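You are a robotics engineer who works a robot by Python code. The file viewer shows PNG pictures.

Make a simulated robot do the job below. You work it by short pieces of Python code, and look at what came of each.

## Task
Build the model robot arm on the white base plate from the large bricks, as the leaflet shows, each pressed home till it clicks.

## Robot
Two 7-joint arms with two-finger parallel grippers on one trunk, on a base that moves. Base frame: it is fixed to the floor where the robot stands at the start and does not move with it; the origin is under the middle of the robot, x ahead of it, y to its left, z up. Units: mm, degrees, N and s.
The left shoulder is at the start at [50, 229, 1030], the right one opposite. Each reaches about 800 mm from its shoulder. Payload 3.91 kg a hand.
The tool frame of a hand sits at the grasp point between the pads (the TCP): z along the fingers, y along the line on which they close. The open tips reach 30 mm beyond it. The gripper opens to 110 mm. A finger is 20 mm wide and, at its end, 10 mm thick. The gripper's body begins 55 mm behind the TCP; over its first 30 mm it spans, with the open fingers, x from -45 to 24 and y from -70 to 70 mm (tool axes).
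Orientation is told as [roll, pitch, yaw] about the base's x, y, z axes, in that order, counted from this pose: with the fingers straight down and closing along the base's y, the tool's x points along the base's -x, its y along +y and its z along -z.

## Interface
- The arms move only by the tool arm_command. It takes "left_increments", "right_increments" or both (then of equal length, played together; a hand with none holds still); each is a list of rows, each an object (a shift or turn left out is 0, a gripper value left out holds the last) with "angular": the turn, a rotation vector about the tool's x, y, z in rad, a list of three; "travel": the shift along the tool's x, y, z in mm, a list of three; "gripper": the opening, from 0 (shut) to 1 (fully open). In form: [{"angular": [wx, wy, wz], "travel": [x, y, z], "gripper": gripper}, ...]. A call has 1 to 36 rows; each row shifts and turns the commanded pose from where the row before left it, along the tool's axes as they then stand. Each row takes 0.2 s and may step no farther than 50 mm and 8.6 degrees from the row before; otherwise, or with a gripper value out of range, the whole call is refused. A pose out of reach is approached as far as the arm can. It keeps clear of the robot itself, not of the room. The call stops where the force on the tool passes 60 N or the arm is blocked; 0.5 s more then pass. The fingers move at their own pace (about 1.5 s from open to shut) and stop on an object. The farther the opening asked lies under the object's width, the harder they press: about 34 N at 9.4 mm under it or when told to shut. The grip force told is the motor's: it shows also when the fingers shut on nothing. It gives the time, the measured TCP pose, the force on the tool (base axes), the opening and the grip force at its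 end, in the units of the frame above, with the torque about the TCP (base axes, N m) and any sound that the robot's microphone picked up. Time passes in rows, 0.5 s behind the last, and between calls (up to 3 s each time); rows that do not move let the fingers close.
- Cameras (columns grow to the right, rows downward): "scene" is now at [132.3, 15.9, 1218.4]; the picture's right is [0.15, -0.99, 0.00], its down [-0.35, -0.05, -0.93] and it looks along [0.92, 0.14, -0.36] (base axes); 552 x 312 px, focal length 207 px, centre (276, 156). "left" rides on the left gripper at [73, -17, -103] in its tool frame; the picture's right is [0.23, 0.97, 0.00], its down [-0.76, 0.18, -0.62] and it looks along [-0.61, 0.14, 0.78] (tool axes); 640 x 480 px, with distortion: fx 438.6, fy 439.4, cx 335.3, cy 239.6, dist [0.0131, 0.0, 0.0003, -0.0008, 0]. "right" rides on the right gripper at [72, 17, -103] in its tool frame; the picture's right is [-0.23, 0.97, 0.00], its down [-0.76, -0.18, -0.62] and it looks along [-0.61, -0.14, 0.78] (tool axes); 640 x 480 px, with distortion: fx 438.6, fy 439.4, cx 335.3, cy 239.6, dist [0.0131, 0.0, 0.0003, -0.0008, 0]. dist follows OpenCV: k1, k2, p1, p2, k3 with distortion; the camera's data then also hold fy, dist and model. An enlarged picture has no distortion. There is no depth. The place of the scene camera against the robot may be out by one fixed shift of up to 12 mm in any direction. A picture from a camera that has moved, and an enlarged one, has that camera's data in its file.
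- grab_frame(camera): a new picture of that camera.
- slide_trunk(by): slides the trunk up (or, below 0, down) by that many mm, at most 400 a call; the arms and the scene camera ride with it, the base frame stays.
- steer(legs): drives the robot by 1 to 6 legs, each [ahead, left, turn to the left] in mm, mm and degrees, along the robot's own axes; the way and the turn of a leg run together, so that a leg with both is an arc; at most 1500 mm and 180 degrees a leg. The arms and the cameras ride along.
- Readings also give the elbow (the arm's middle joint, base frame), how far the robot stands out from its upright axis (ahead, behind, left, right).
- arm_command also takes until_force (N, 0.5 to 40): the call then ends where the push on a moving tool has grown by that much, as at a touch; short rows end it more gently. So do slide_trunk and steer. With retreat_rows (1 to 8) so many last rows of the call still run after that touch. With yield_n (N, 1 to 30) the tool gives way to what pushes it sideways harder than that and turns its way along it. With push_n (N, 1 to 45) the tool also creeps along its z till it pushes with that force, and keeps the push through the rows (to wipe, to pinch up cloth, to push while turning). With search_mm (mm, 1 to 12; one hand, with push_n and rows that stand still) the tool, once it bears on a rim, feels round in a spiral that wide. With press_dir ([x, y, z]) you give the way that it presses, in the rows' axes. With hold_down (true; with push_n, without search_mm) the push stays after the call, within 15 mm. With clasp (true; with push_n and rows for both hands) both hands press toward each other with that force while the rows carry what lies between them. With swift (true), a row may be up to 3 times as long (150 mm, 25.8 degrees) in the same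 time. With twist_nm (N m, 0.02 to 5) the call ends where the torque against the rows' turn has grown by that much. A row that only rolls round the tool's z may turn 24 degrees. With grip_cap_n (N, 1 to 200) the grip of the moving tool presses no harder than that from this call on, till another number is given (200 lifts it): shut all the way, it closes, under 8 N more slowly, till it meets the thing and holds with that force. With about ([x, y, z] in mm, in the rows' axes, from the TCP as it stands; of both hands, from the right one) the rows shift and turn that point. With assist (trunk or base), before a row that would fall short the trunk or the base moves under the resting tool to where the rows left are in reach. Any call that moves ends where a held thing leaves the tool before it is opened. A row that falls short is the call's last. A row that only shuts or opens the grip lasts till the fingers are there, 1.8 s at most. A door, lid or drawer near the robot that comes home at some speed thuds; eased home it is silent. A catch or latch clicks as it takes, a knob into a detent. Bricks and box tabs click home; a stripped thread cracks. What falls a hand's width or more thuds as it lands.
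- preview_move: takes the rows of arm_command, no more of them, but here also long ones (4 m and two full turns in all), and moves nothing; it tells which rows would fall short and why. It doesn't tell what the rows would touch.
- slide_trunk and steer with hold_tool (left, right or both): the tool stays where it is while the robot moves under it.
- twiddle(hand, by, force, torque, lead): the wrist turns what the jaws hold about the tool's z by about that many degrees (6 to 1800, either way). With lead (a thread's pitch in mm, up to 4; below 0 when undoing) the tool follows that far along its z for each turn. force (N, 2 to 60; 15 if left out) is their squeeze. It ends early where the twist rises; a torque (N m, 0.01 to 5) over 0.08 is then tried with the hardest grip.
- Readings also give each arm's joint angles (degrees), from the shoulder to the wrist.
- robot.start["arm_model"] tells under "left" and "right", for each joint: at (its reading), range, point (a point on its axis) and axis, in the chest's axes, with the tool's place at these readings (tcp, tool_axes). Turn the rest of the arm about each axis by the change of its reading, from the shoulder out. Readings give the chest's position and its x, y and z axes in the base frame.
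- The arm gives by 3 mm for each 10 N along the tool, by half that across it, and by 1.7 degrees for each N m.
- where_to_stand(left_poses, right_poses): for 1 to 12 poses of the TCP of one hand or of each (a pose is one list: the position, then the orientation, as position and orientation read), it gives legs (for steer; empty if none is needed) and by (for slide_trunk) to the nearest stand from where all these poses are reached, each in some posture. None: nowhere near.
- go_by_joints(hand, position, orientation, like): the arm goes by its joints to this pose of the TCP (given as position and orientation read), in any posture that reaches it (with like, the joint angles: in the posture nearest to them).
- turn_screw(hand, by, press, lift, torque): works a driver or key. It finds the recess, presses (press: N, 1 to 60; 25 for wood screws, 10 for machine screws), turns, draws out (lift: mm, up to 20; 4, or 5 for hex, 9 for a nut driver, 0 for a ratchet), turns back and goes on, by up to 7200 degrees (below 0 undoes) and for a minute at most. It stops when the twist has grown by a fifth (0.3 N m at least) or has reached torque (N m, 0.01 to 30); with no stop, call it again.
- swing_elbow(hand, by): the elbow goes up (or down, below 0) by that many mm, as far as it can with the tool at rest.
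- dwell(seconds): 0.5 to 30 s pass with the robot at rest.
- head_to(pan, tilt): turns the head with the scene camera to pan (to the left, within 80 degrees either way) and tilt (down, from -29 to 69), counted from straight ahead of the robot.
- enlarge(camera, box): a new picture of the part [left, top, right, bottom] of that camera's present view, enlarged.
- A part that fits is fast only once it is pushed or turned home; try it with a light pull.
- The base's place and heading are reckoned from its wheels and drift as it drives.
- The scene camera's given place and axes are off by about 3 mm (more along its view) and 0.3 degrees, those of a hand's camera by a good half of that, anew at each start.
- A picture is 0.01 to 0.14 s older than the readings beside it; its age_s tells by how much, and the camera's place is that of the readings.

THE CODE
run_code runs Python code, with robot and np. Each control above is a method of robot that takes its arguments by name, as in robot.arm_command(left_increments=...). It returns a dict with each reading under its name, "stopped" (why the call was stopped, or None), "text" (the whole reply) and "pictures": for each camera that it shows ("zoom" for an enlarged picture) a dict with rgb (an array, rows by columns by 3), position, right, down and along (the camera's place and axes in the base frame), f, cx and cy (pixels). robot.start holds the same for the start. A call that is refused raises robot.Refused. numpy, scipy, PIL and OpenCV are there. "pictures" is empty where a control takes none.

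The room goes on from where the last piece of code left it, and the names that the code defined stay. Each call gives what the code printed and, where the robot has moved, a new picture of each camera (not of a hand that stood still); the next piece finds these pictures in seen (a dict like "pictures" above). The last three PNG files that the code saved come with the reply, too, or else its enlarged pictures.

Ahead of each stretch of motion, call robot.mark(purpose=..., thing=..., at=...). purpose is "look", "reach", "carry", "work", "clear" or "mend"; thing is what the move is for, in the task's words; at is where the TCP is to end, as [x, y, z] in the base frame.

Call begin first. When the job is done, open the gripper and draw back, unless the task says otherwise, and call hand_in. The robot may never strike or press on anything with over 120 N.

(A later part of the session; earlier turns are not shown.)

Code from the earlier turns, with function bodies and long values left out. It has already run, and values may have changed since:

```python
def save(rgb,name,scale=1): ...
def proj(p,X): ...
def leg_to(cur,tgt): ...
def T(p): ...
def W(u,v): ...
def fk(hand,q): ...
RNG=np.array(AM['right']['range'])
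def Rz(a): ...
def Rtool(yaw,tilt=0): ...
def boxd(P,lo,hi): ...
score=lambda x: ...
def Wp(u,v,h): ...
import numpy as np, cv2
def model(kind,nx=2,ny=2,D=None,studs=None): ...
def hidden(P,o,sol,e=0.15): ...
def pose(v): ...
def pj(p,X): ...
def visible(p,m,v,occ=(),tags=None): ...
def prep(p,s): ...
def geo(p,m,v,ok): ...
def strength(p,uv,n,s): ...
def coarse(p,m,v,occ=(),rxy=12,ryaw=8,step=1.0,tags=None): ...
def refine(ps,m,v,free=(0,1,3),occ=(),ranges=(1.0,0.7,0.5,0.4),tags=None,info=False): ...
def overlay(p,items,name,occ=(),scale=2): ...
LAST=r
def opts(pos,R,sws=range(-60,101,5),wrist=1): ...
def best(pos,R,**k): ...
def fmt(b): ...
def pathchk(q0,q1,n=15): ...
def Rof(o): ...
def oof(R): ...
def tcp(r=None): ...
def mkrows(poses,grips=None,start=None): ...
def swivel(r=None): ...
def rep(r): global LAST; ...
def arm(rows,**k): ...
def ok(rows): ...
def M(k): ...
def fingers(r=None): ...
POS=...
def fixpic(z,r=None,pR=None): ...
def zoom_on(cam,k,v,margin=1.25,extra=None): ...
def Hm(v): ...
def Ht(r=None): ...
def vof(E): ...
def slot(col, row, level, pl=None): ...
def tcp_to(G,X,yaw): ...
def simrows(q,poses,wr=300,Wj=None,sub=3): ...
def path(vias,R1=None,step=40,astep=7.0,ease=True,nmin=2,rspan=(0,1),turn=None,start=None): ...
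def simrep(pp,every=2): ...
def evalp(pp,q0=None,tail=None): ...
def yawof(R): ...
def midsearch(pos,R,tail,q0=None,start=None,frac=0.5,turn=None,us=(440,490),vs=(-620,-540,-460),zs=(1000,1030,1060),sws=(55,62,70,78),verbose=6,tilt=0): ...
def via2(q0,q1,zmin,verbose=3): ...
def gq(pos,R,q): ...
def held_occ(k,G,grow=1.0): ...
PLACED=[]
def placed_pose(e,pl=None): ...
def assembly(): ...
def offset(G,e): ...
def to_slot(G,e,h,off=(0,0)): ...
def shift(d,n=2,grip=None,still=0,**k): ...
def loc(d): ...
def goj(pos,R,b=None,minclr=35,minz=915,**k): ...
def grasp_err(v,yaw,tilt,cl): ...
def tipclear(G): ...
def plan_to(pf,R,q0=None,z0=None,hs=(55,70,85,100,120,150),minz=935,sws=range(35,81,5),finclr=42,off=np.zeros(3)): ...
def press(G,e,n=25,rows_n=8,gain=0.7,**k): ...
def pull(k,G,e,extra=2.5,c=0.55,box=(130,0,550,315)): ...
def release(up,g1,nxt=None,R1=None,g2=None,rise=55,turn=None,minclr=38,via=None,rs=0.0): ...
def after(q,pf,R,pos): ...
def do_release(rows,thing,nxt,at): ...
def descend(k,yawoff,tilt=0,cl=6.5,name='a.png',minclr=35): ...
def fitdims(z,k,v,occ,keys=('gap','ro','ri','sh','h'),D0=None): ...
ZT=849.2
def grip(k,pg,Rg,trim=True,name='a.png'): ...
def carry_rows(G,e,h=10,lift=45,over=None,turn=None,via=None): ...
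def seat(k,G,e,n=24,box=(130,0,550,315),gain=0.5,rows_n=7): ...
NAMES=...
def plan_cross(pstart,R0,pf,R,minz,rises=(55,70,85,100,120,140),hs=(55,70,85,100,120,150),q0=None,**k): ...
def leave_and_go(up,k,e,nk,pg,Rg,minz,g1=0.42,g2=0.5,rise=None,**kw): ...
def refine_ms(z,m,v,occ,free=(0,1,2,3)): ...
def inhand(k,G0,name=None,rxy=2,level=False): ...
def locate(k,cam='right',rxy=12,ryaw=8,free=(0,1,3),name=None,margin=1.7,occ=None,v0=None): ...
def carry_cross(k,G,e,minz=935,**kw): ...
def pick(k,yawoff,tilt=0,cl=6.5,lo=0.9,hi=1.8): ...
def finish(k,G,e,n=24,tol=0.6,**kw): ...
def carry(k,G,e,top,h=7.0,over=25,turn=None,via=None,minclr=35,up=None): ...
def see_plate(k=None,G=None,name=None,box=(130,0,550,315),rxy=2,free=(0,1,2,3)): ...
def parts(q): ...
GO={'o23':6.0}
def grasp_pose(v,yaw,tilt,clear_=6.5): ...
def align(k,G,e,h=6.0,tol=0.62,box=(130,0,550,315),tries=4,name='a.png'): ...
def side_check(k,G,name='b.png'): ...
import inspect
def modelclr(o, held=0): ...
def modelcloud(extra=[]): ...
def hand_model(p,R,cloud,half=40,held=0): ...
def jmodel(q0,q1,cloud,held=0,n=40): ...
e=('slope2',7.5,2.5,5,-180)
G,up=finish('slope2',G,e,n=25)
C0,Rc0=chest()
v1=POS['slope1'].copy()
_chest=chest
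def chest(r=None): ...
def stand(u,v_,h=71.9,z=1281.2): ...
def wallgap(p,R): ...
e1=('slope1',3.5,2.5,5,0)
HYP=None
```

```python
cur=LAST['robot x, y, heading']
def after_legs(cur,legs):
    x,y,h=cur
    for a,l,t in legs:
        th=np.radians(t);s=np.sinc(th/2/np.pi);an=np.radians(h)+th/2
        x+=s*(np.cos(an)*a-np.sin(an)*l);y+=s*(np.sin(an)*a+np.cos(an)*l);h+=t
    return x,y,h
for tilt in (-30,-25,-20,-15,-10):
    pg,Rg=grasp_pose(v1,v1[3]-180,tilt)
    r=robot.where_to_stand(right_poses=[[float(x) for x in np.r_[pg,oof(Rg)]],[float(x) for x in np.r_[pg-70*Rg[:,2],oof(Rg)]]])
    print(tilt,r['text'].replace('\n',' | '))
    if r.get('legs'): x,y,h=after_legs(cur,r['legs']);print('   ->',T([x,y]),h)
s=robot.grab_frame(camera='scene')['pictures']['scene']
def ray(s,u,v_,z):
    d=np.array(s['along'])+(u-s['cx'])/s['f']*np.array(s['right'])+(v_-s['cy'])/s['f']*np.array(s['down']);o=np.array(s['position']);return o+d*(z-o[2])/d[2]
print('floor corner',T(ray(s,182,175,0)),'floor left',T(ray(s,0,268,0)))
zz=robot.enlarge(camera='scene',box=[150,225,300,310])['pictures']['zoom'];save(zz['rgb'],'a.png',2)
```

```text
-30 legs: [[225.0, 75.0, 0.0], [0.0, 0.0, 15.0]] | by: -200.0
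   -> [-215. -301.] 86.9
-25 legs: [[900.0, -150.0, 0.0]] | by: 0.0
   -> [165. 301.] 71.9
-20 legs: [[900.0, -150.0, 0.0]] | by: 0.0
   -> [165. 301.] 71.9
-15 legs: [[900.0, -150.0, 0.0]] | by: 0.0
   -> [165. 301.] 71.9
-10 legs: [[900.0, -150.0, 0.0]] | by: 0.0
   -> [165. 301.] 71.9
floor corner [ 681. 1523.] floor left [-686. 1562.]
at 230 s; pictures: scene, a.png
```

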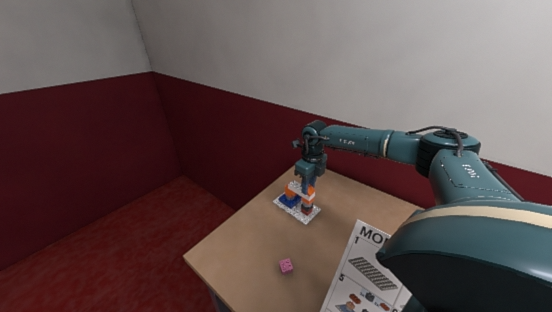

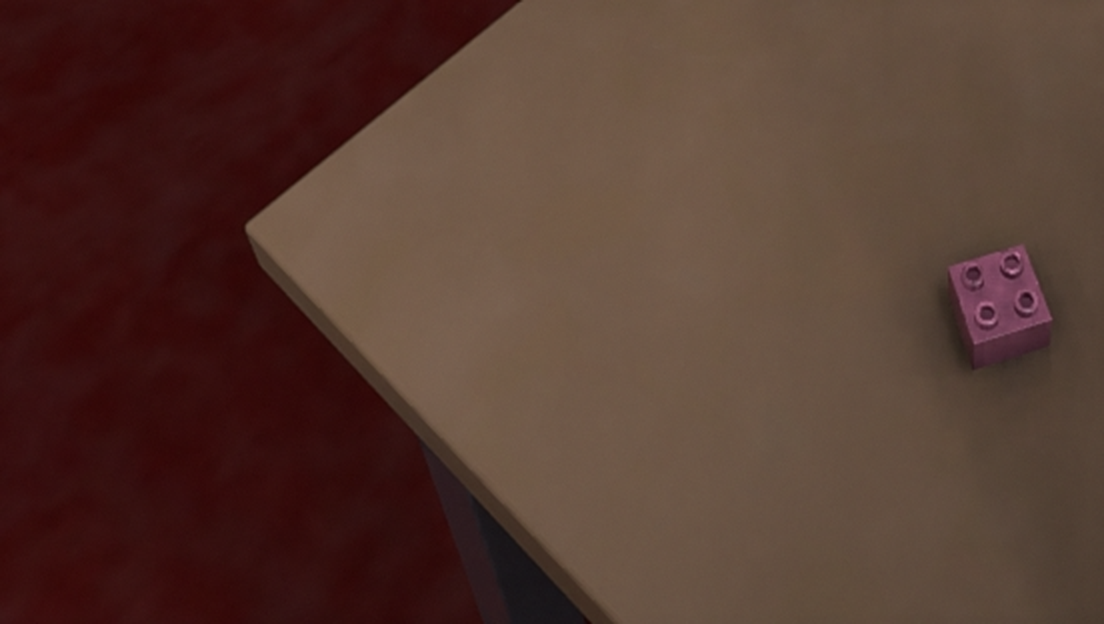

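```python
zz=robot.enlarge(camera='scene',box=[140,135,280,214])['pictures']['zoom'];a=np.clip((zz['rgb']/255.)**0.55*255*1.2,0,255).astype(np.uint8);save(a,'a.png',2)
zf=zz
z2_=robot.enlarge(camera='scene',box=[310,150,430,218])['pictures']['zoom'];a=np.clip((z2_['rgb']/255.)**0.7*255,0,255).astype(np.uint8);save(a,'b.png',2)
```

```text
at 230 s; pictures: a.png, b.png
```

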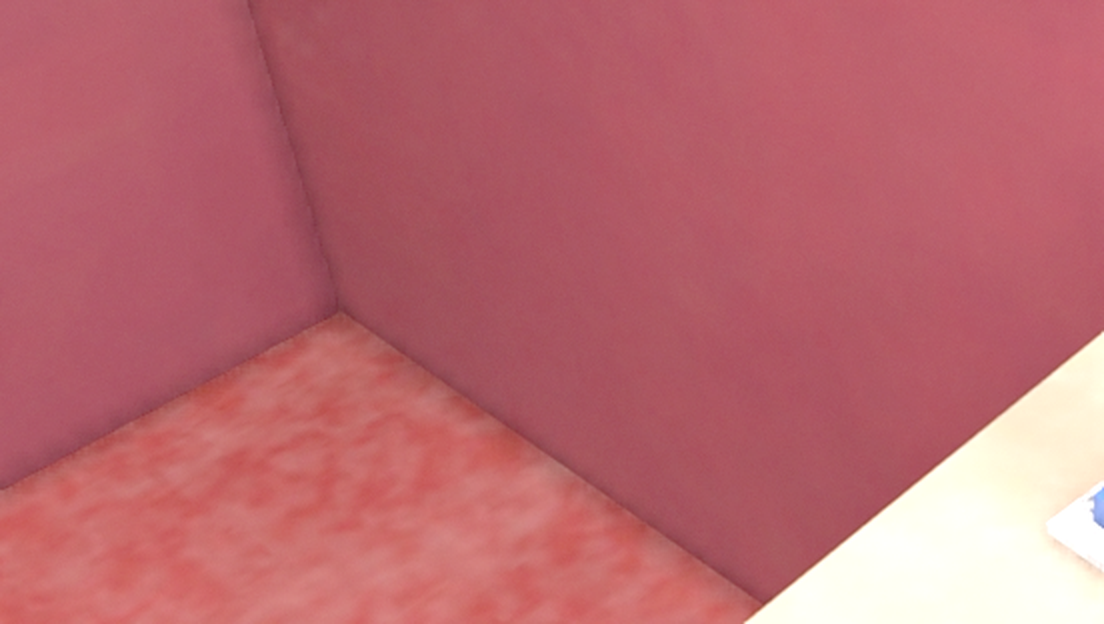

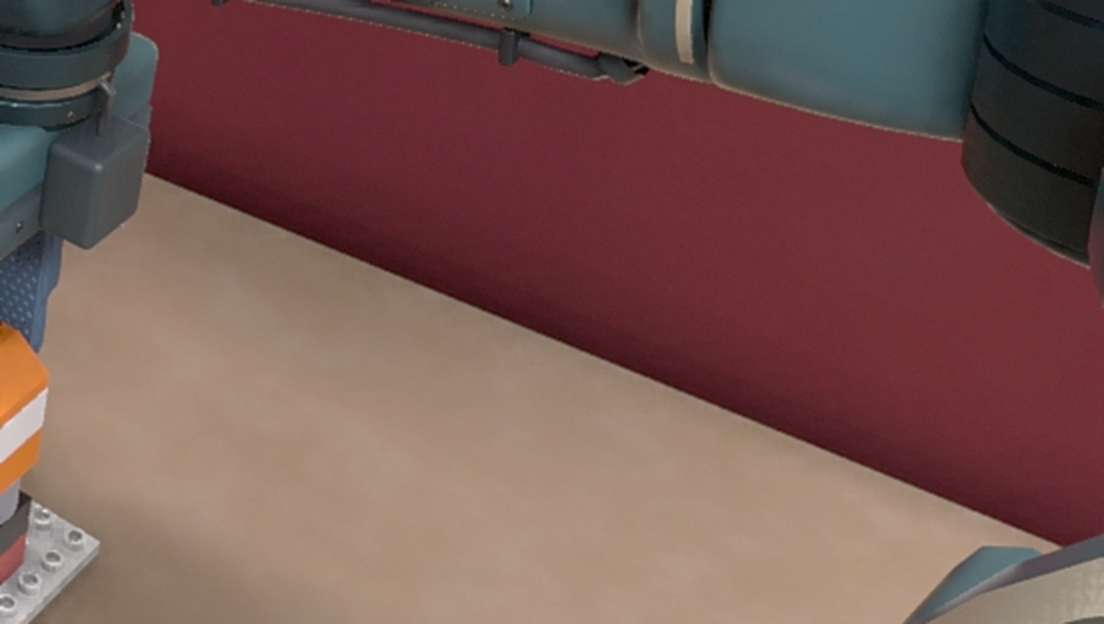

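```python
for u,v_ in((341,311),(765,603)): print('floor',T(ray(zf,u/2,v_/2,0)+[5,1.6,0]))
for u,v_ in((148,172),(1058,545)): print('table far edge',T(ray(z2_,u/2,v_/2,ZT)+[5,1.6,0]))
p,R=tcp();cl=modelcloud([e])
HYP=None
q1=simrows(LAST['right_joint angles'],[(p+[0,0,(75-up)*s],R) for s in(.33,.66,1)],sub=2)[-1][0];print(q1.round())
HYP=stand(-196,-337,71.9);C,Rc=chest();pp_,RR,_,_=fk('right',q1);print('hand after drive',T(C+Rc@pp_),(C+Rc@pp_)[2])
def jwall(q0,q1,n=30):
    C,Rc=chest();o=[]
    for s in np.linspace(0,1,n):
        q=np.array(q0)*(1-s)+np.array(q1)*s;p,R,pts,_=fk('right',q);o.append(wallgap(C+Rc@p,Rc@R))
    return np.round(o)
for tilt in(-25,-28):
  pg,Rg=grasp_pose(v1,v1[3]-180,tilt)
  for back in (55,70):
    pos=pg-back*Rg[:,2]
    for b in opts(pos,Rg,sws=range(45,96,10)):
        c=pathchk(q1,b[1])[0];o=simrows(b[1],[(pos+(pg-pos)*s,Rg) for s in(.33,.66,1)],sub=2)
        print(tilt,back,fmt(b),'model',jmodel(q1,b[1],cl).min(),'wall',jwall(q1,b[1]).min(),{k:float(x) for k,x in c.items()},'->',o[-1][0].round(),round(o[-1][1]),round(o[-1][3],1))
HYP=None
```

```text
floor [ 701. 1525.]
floor [702. 642.]
table far edge [ 680. -135.]
table far edge [ 677. -551.]
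[ 78.  71. -78.  82. -93.  89.   1.]
hand after drive [385.  -2.] 1063.7366480741834
-25 55 sw 45 q [  94.   66. -141.   54.  -87.   49.   87.] marg 6 clr 112 sv 0.20 model 68.0 wall 70.0 {'minclr': 98.0, 'minz': 934.0, 'maxz': 1064.0, 'dev': 48.0, 'maxu': 584.0} -> [  75.   58. -134.   34.  -72.   43.   74.] 98 0.0
-25 55 sw 55 q [  85.   69. -124.   54.  -96.   53.   87.] marg 23 clr 101 sv 0.22 model 78.0 wall 70.0 {'minclr': 98.0, 'minz': 937.0, 'maxz': 1064.0, 'dev': 34.0, 'maxu': 584.0} -> [  70.   60. -120.   34.  -82.   46.   75.] 91 0.0
-25 55 sw 65 q [  74.   71. -104.   54. -104.   58.   86.] marg 43 clr 89 sv 0.25 model 86.0 wall 70.0 {'minclr': 89.0, 'minz': 937.0, 'maxz': 1064.0, 'dev': 26.0, 'maxu': 584.0} -> [  64.   61. -103.   34.  -94.   50.   75.] 82 0.0
-25 55 sw 75 q [  60.   71.  -83.   54. -112.   62.   84.] marg 52 clr 76 sv 0.27 model 91.0 wall 70.0 {'minclr': 76.0, 'minz': 937.0, 'maxz': 1064.0, 'dev': 23.0, 'maxu': 584.0} -> [  55.   61.  -82.   34. -107.   54.   74.] 71 0.0
-25 55 sw 85 q [  47.   69.  -62.   54. -120.   66.   82.] marg 44 clr 63 sv 0.27 model 94.0 wall 70.0 {'minclr': 63.0, 'minz': 937.0, 'maxz': 1064.0, 'dev': 26.0, 'maxu': 584.0} -> [  47.   60.  -62.   34. -119.   58.   72.] 61 0.0
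-25 55 sw 95 q [  38.   67.  -44.   54. -128.   70.   79.] marg 36 clr 50 sv 0.25 model 95.0 wall 70.0 {'minclr': 50.0, 'minz': 937.0, 'maxz': 1064.0, 'dev': 33.0, 'maxu': 584.0} -> [  42.   58.  -45.   34. -130.   61.   70.] 54 0.0
-25 70 sw 45 q [ 100.   66. -146.   58.  -88.   49.   89.] marg 1 clr 117 sv 0.21 model 72.0 wall 76.0 {'minclr': 98.0, 'minz': 947.0, 'maxz': 1064.0, 'dev': 46.0, 'maxu': 578.0} -> [  76.   57. -137.   34.  -69.   43.   74.] 99 0.0
-25 70 sw 55 q [  92.   70. -130.   58.  -96.   54.   88.] marg 17 clr 106 sv 0.23 model 82.0 wall 76.0 {'minclr': 98.0, 'minz': 951.0, 'maxz': 1064.0, 'dev': 32.0, 'maxu': 578.0} -> [  72.   59. -125.   34.  -79.   45.   75.] 93 0.0
-25 70 sw 65 q [  79.   72. -109.   58. -104.   59.   87.] marg 38 clr 93 sv 0.26 model 88.0 wall 76.0 {'minclr': 93.0, 'minz': 951.0, 'maxz': 1064.0, 'dev': 24.0, 'maxu': 578.0} -> [  65.   61. -107.   34.  -91.   49.   75.] 84 0.0
-25 70 sw 75 q [  63.   73.  -85.   58. -112.   64.   86.] marg 51 clr 80 sv 0.29 model 92.0 wall 76.0 {'minclr': 80.0, 'minz': 951.0, 'maxz': 1064.0, 'dev': 21.0, 'maxu': 578.0} -> [  56.   61.  -85.   34. -105.   53.   74.] 73 0.0
-25 70 sw 85 q [  48.   71.  -62.   58. -120.   68.   83.] marg 44 clr 66 sv 0.28 model 94.0 wall 76.0 {'minclr': 66.0, 'minz': 951.0, 'maxz': 1064.0, 'dev': 23.0, 'maxu': 578.0} -> [  48.   60.  -62.   34. -119.   58.   72.] 62 0.0
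-25 70 sw 95 q [  37.   68.  -43.   58. -128.   72.   80.] marg 36 clr 52 sv 0.26 model 95.0 wall 76.0 {'minclr': 52.0, 'minz': 951.0, 'maxz': 1064.0, 'dev': 28.0, 'maxu': 578.0} -> [  42.   58.  -44.   34. -130.   61.   70.] 53 0.0
-28 55 sw 45 q [  94.   66. -142.   57.  -93.   48.   93.] marg 5 clr 112 sv 0.21 model 65.0 wall 80.0 {'minclr': 98.0, 'minz': 934.0, 'maxz': 1064.0, 'dev': 46.0, 'maxu': 581.0} -> [  77.   58. -136.   38.  -79.   42.   81.] 99 0.0
-28 55 sw 55 q [  86.   69. -125.   57. -102.   53.   92.] marg 22 clr 101 sv 0.24 model 75.0 wall 80.0 {'minclr': 98.0, 'minz': 936.0, 'maxz': 1064.0, 'dev': 32.0, 'maxu': 581.0} -> [  72.   60. -122.   38.  -88.   45.   82.] 92 0.0
-28 55 sw 65 q [  73.   71. -104.   57. -109.   58.   91.] marg 43 clr 88 sv 0.26 model 81.0 wall 80.0 {'minclr': 88.0, 'minz': 936.0, 'maxz': 1064.0, 'dev': 24.0, 'maxu': 581.0} -> [  64.   62. -104.   38. -100.   49.   82.] 81 0.0
-28 55 sw 75 q [  59.   71.  -82.   57. -117.   62.   89.] marg 47 clr 75 sv 0.28 model 85.0 wall 80.0 {'minclr': 75.0, 'minz': 935.0, 'maxz': 1064.0, 'dev': 22.0, 'maxu': 581.0} -> [  54.   62.  -82.   38. -112.   54.   80.] 69 0.0
-28 55 sw 85 q [  45.   70.  -60.   57. -125.   67.   86.] marg 39 clr 61 sv 0.28 model 87.0 wall 80.0 {'minclr': 61.0, 'minz': 935.0, 'maxz': 1064.0, 'dev': 25.0, 'maxu': 581.0} -> [  45.   61.  -61.   38. -124.   58.   77.] 57 0.0
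-28 55 sw 95 q [  35.   67.  -42.   57. -132.   70.   83.] marg 32 clr 47 sv 0.26 model 87.0 wall 80.0 {'minclr': 47.0, 'minz': 935.0, 'maxz': 1064.0, 'dev': 32.0, 'maxu': 581.0} -> [  39.   58.  -43.   38. -134.   61.   74.] 48 0.0
-28 70 sw 55 q [  92.   70. -130.   61. -102.   55.   94.] marg 17 clr 106 sv 0.25 model 77.0 wall 87.0 {'minclr': 98.0, 'minz': 949.0, 'maxz': 1064.0, 'dev': 30.0, 'maxu': 574.0} -> [  73.   60. -127.   38.  -85.   44.   82.] 94 0.0
-28 70 sw 65 q [  78.   72. -109.   61. -110.   59.   93.] marg 38 clr 92 sv 0.28 model 83.0 wall 87.0 {'minclr': 92.0, 'minz': 949.0, 'maxz': 1064.0, 'dev': 22.0, 'maxu': 574.0} -> [  66.   62. -108.   38.  -97.   48.   82.] 84 0.0
-28 70 sw 75 q [  62.   73.  -84.   61. -117.   64.   90.] marg 47 clr 78 sv 0.30 model 86.0 wall 87.0 {'minclr': 78.0, 'minz': 949.0, 'maxz': 1064.0, 'dev': 20.0, 'maxu': 574.0} -> [  56.   62.  -84.   38. -111.   53.   80.] 71 0.0
-28 70 sw 85 q [  46.   72.  -61.   61. -125.   69.   87.] marg 39 clr 63 sv 0.30 model 87.0 wall 87.0 {'minclr': 63.0, 'minz': 949.0, 'maxz': 1064.0, 'dev': 22.0, 'maxu': 574.0} -> [  46.   61.  -61.   38. -124.   58.   77.] 58 0.0
-28 70 sw 95 q [  35.   68.  -41.   61. -132.   73.   84.] marg 32 clr 48 sv 0.28 model 87.0 wall 87.0 {'minclr': 48.0, 'minz': 949.0, 'maxz': 1064.0, 'dev': 28.0, 'maxu': 574.0} -> [  39.   58.  -43.   38. -135.   61.   74.] 48 0.0
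at 230 s; pictures: none, as the robot has not moved
```

```python
def wallgap(p,R):
    pts=[(x,y,z) for x in(-47,30) for y in(-72,72) for z in(-125,-55)]+[(x,y,z) for x in(30,100) for y in(-10,45) for z in(-140,-85)]+[(x,y,30) for x in (-10,10) for y in (-40,40)]
    return 700-max(T(p+R@np.array(q))[0] for q in pts)
p,R=tcp();rows,o=release(up,0.42,None,None,0.5,rise=70);assert ok(rows)
robot.mark(purpose="clear",thing=NAMES['slope2'],at=[float(x) for x in (p+[0,0,70-up]).round()]);arm(rows);PLACED.append(e);POS['plate'][2]=ZT
see_plate(name='b.png',rxy=3);PL0=POS['plate'].copy()
pg,Rg=grasp_pose(v1,v1[3]-180,-28,4.5)
cur=LAST['robot x, y, heading'];tg=np.array(W(-197,-340))[:2];leg=leg_to(cur,[tg[0],tg[1],cur[2]]);print(leg)
robot.mark(purpose="reach",thing=NAMES['slope1'],at=[float(x) for x in pg.round()])
r=rep(robot.steer(legs=[leg]));print(r['stopped'],r['robot x, y, heading'],T(r['robot x, y, heading']))
```

```text
rows 7 min clr 69 end [ 77.  71. -79.  81. -94.  88.   1.] sw 92
pos [942.7, 550.2, 1059.9] ori [-0.4, 0.0, -99.7] F [0.2, 0.3, -0.3] M [0.0, -0.02, 0.01] gap 55.5 grip 0.0
  q [76.6, 71.3, -77.8, 81.6, -93.8, 88.9, 1.5] elbow [ 345. -501.] 1257.2 sw 92 clr 80 chestz 1281.3 ["right joints allow a turn about the tool's z of: [170.0, -170.0]", 'stops so far: 1']
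plate [948.95 594.84 848.71  80.45] lean [ 0.07 -0.09] {'n': 966, 'of': 1069, 'med': 0.152} moved [-1.29  1.1  -0.49  0.03]
[191.61937162374372, 48.57348396588989, 0.0]
pos [954.0, 749.6, 1061.8] ori [-0.4, -0.1, -99.5] F [-0.8, -0.6, -0.5] M [-0.01, -0.01, 0.03] gap 55.5 grip 0.0
  q [76.6, 71.4, -77.8, 81.6, -93.7, 88.9, 1.4] elbow [ 344. -300.] 1258.9 sw 92 clr 96 chestz 1279.7 ['stops so far: 1']
None [352.3, 454.2, 72.1] [-198. -342.]
at 234 s; pictures: scene, right, left, b.png
```

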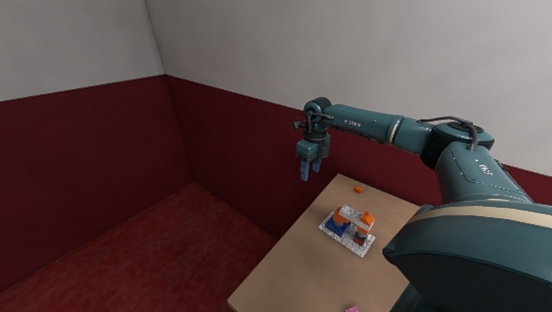

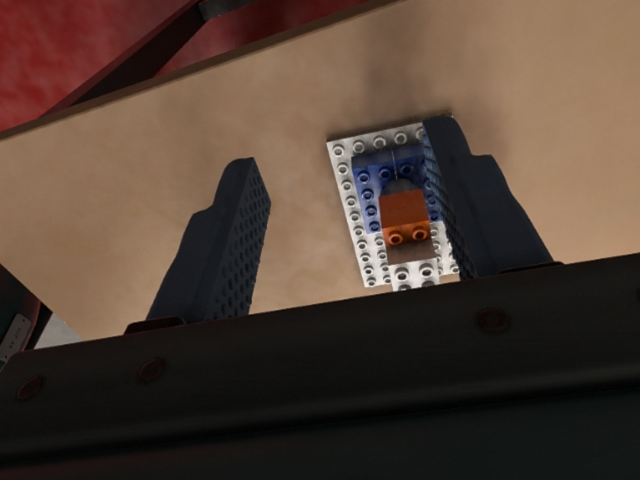

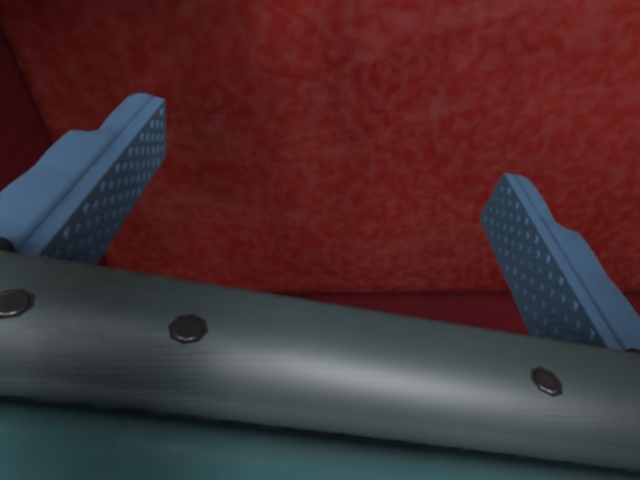

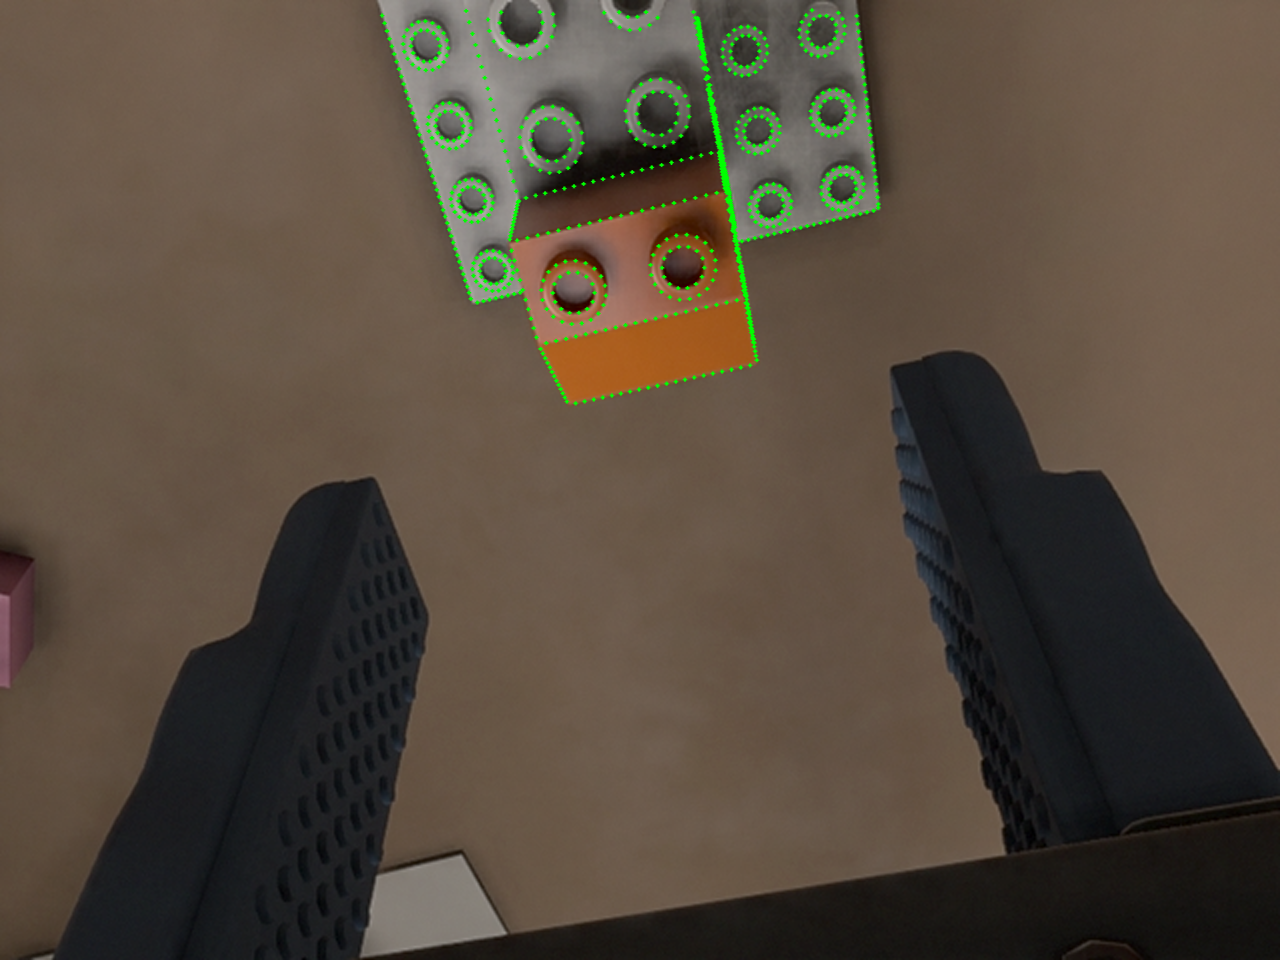

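```python
see_plate(name='b.png',box=(270,90,560,307),rxy=8);print('drift',(POS['plate']-PL0).round(2))
zs=side_check(None,None,name='c.png')
s=robot.grab_frame(camera='scene')['pictures']['scene'];u,v_=proj(s,v1[:3])[0]
z=robot.enlarge(camera='scene',box=[int(u-46),int(v_-26),int(u+46),int(v_+26)])['pictures']['zoom'];z['position']=z['position']+[5,1.6,0]
m=M('slope1');va=coarse(z,m,v1,[],14,10);va,s1=refine(z,m,va,(0,1,3),[]);print(va.round(1),T(va),s1);overlay(z,[(m,va)],'a.png',[],scale=2.5);z1=z
```

```text
plate [947.76 594.92 850.41  80.42] lean [ 0.06 -0.1 ] {'n': 1272, 'of': 1514, 'med': 0.129} moved [-1.19  0.08  1.7  -0.03]
drift [-1.19  0.08  1.7  -0.03]
side: assembly [-2.28  0.48  0.    0.15] {'n': 2430, 'of': 3149, 'med': 0.373}
[1182.4  620.3  849.2  -18.2] [ 618. -114.] {'n': 200, 'of': 230, 'med': 0.449}
at 234 s; pictures: b.png, c.png, a.png
```

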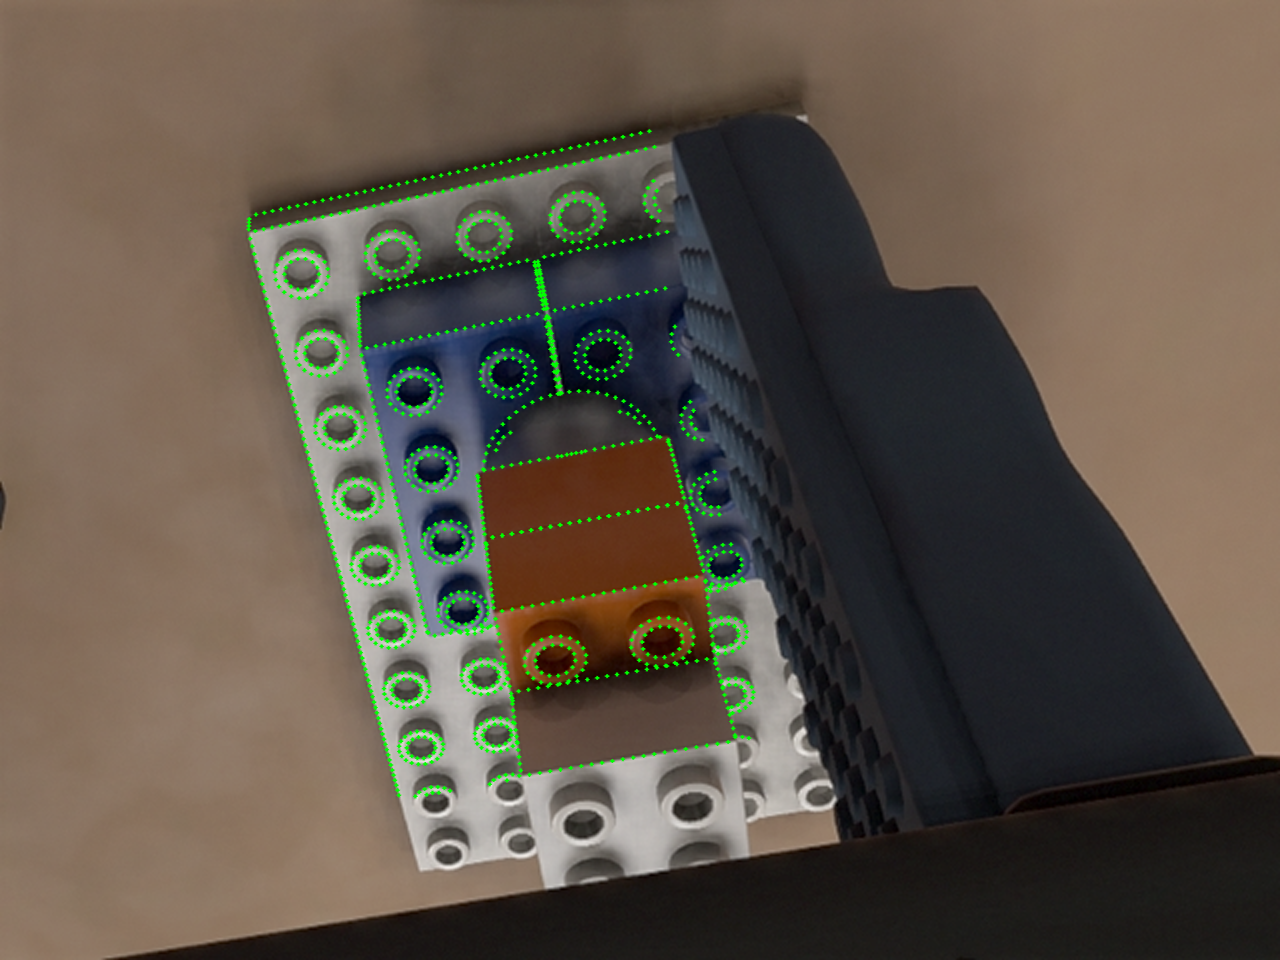

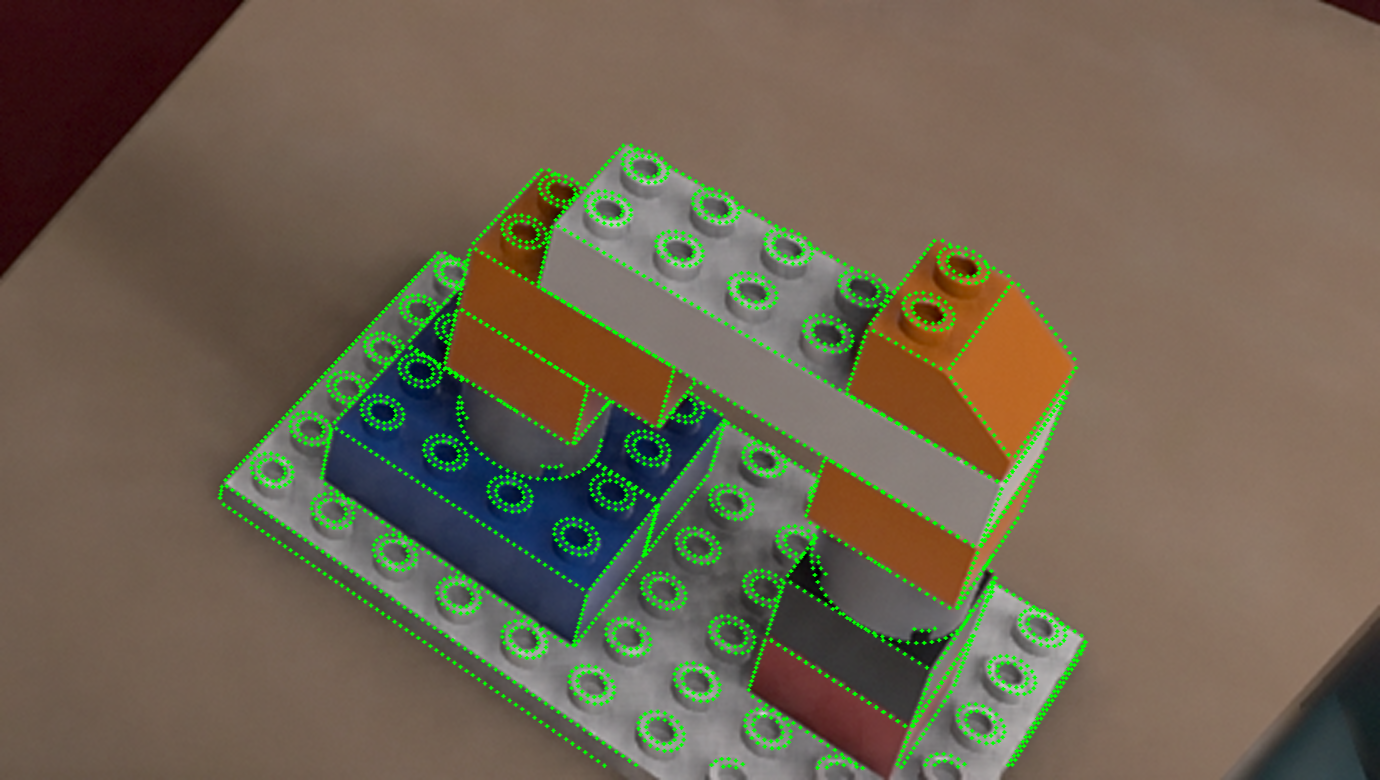

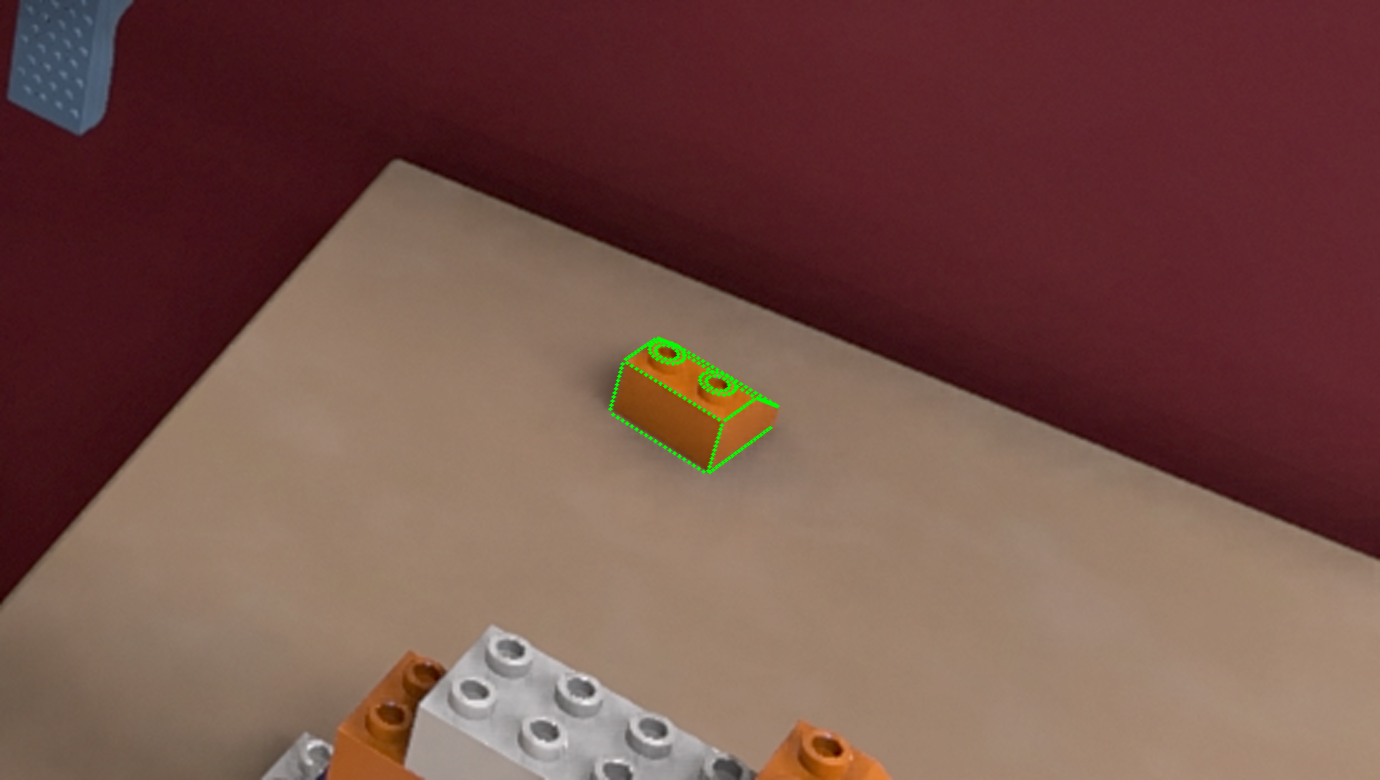

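```python
POS['plate'][2]=ZT+0.4;v1=va.copy();v1[0]+=1.5;POS['slope1']=v1;CURK='slope1';GO['slope1']=-3.5
pg,Rg=grasp_pose(v1,v1[3]-180,-28,4.5);pos=pg-52*Rg[:,2];cl=modelcloud();q0=LAST['right_joint angles']
b=opts(pos,Rg,sws=[70])[0];c=pathchk(q0,b[1])[0];o=simrows(b[1],[(pos+(pg-pos)*s,Rg) for s in(.33,.66,1)],sub=2)
mc,wc=jmodel(q0,b[1],cl).min(),jwall(q0,b[1]).min()
print(fmt(b),'model',mc,'wall',wc,wallgap(pg,Rg),c,'->',o[-1][0].round(),round(o[-1][1]),round(o[-1][3],1))
assert mc>40 and wc>50 and o[-1][3]<0.5
goj(pos,Rg,b,minz=925)
v,z,im=locate('slope1',rxy=8,ryaw=5,name='a.png',margin=1.8,free=(0,1,2,3));POS['slope1']=v
```

```text
sw 70 q [  65.   71.  -92.   55. -113.   59.   88.] marg 51 clr 79 sv 0.27 model 84.0 wall 69.0 45.0 {'minclr': np.float64(79.0), 'minz': np.float64(931.0), 'maxz': np.float64(1059.0), 'dev': np.float64(24.0), 'maxu': np.float64(582.0)} -> [  58.   62.  -91.   36. -106.   51.   79.] 73 0.1
sw 70 q [  65.   71.  -92.   55. -113.   59.   88.] marg 51 clr 79 sv 0.27 {'minclr': 79.0, 'minz': 931.0, 'maxz': 1059.0, 'dev': 24.0, 'maxu': 582.0}
pos [1147.1, 633.0, 931.2] ori [0.2, 28.1, 162.0] F [0.0, -0.3, -1.1] M [0.01, -0.01, 0.02] gap 55.5 grip 0.0
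  q [61.0, 70.4, -86.2, 54.9, -115.2, 60.6, 87.5] elbow [ 341. -307.] 1217.4 sw 73 clr 75 chestz 1279.3 ['stops so far: 1']
slope1 [1185.54  619.33  849.96  -19.2 ] {'n': 221, 'of': 223, 'med': 0.062, 'zspread': 0.0}
at 236 s; pictures: scene, right, a.png
```

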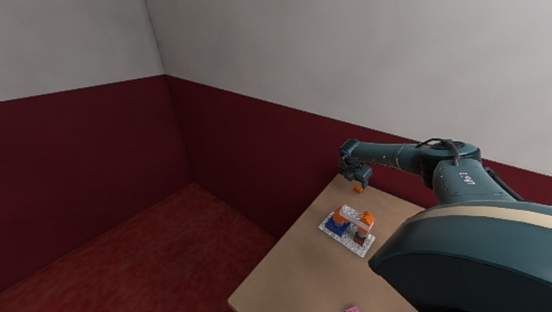

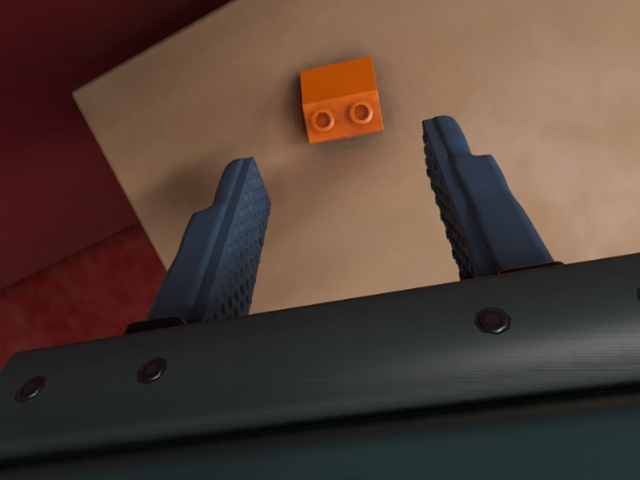

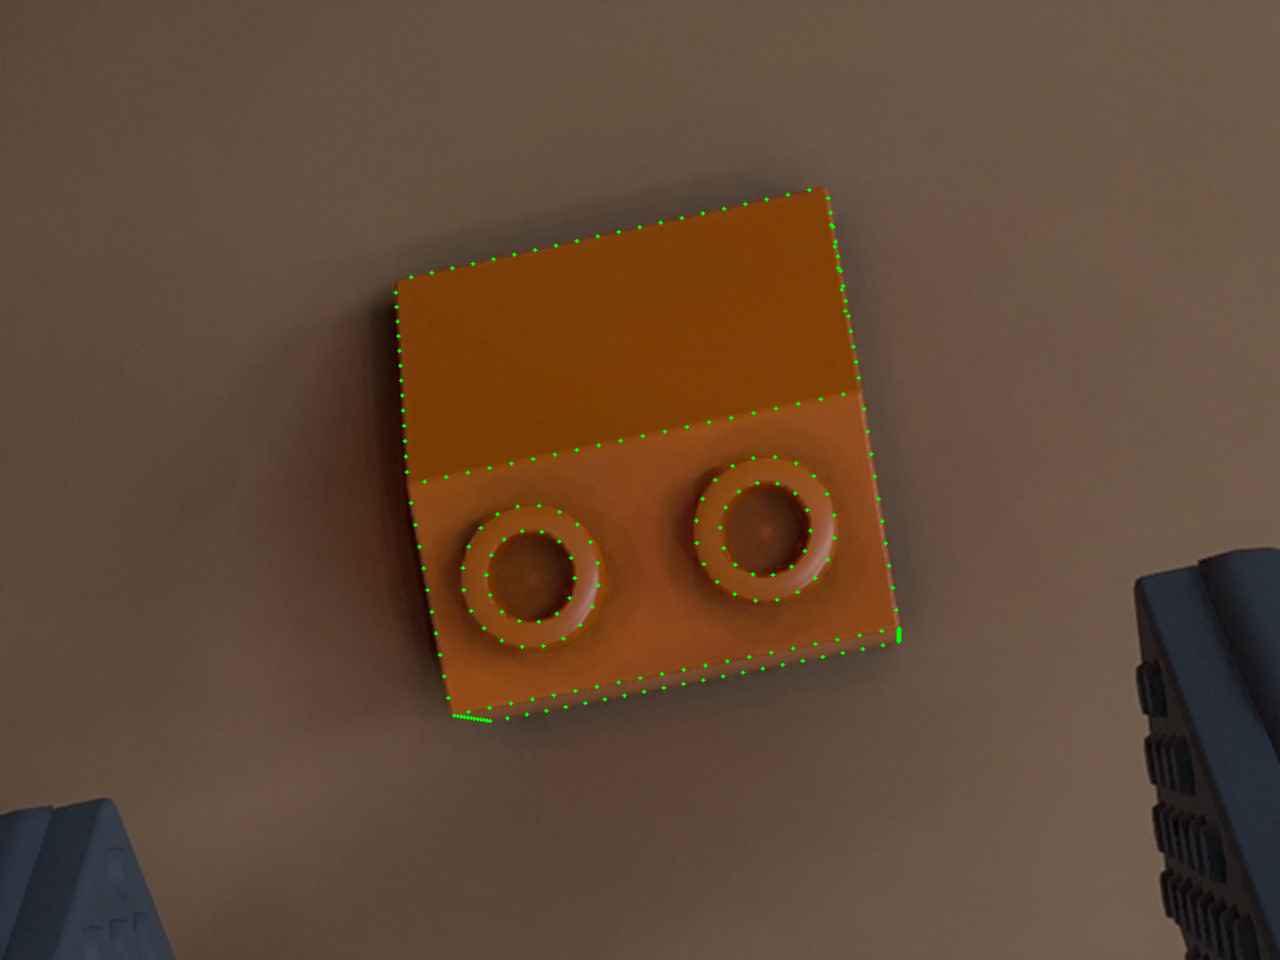

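```python
G=pick('slope1',-180,-28,4.5)
```

```text
sim clr 71 [  56.   61.  -85.   35. -109.   53.   79.]
pos [1172.0, 623.8, 884.7] ori [-0.3, 27.8, 160.6] F [-0.6, 0.2, -0.6] M [0.0, -0.04, -0.02] gap 55.5 grip 0.1
  q [55.7, 60.8, -84.8, 34.4, -108.6, 52.5, 78.2] elbow [ 321. -270.] 1184.1 sw 70 clr 70 chestz 1279.3 ["right joints allow a turn about the tool's z of: [90.0, -250.0]", 'stops so far: 1']
slope1 [1185.49  619.76  850.35  -19.37] {'n': 199, 'of': 207, 'med': 0.061, 'zspread': 0.0}
to grasp (tool) [ 0.92 -0.67 -1.01] base [0.54 0.51 1.33] turn [-0.29  0.2  -0.02]
pos [1173.9, 623.1, 886.8] ori [0.2, 28.3, 160.9] F [0.2, -0.3, 0.5] M [-0.01, -0.01, 0.02] gap 30.4 grip 34.4
  q [56.1, 60.8, -85.1, 34.3, -109.3, 52.9, 78.4] elbow [ 318. -270.] 1187.1 sw 70 clr 71 chestz 1279.3 ["right joints allow a turn about the tool's z of: [90.0, -250.0]", 'stops so far: 1']
in hand slope1 t [-5.58 -0.06 39.26] world [1186.82  618.54  849.59  -19.82] lean [0. 0.] free lean [-0.68 -0.23] {'n': 146, 'of': 172, 'med': 0.065, 'zspread': 0.0}
tip corners above underside [ 6.06 15.54] along brick [ 0.52 -0.02]
at 238 s; pictures: scene, right, a.png
```

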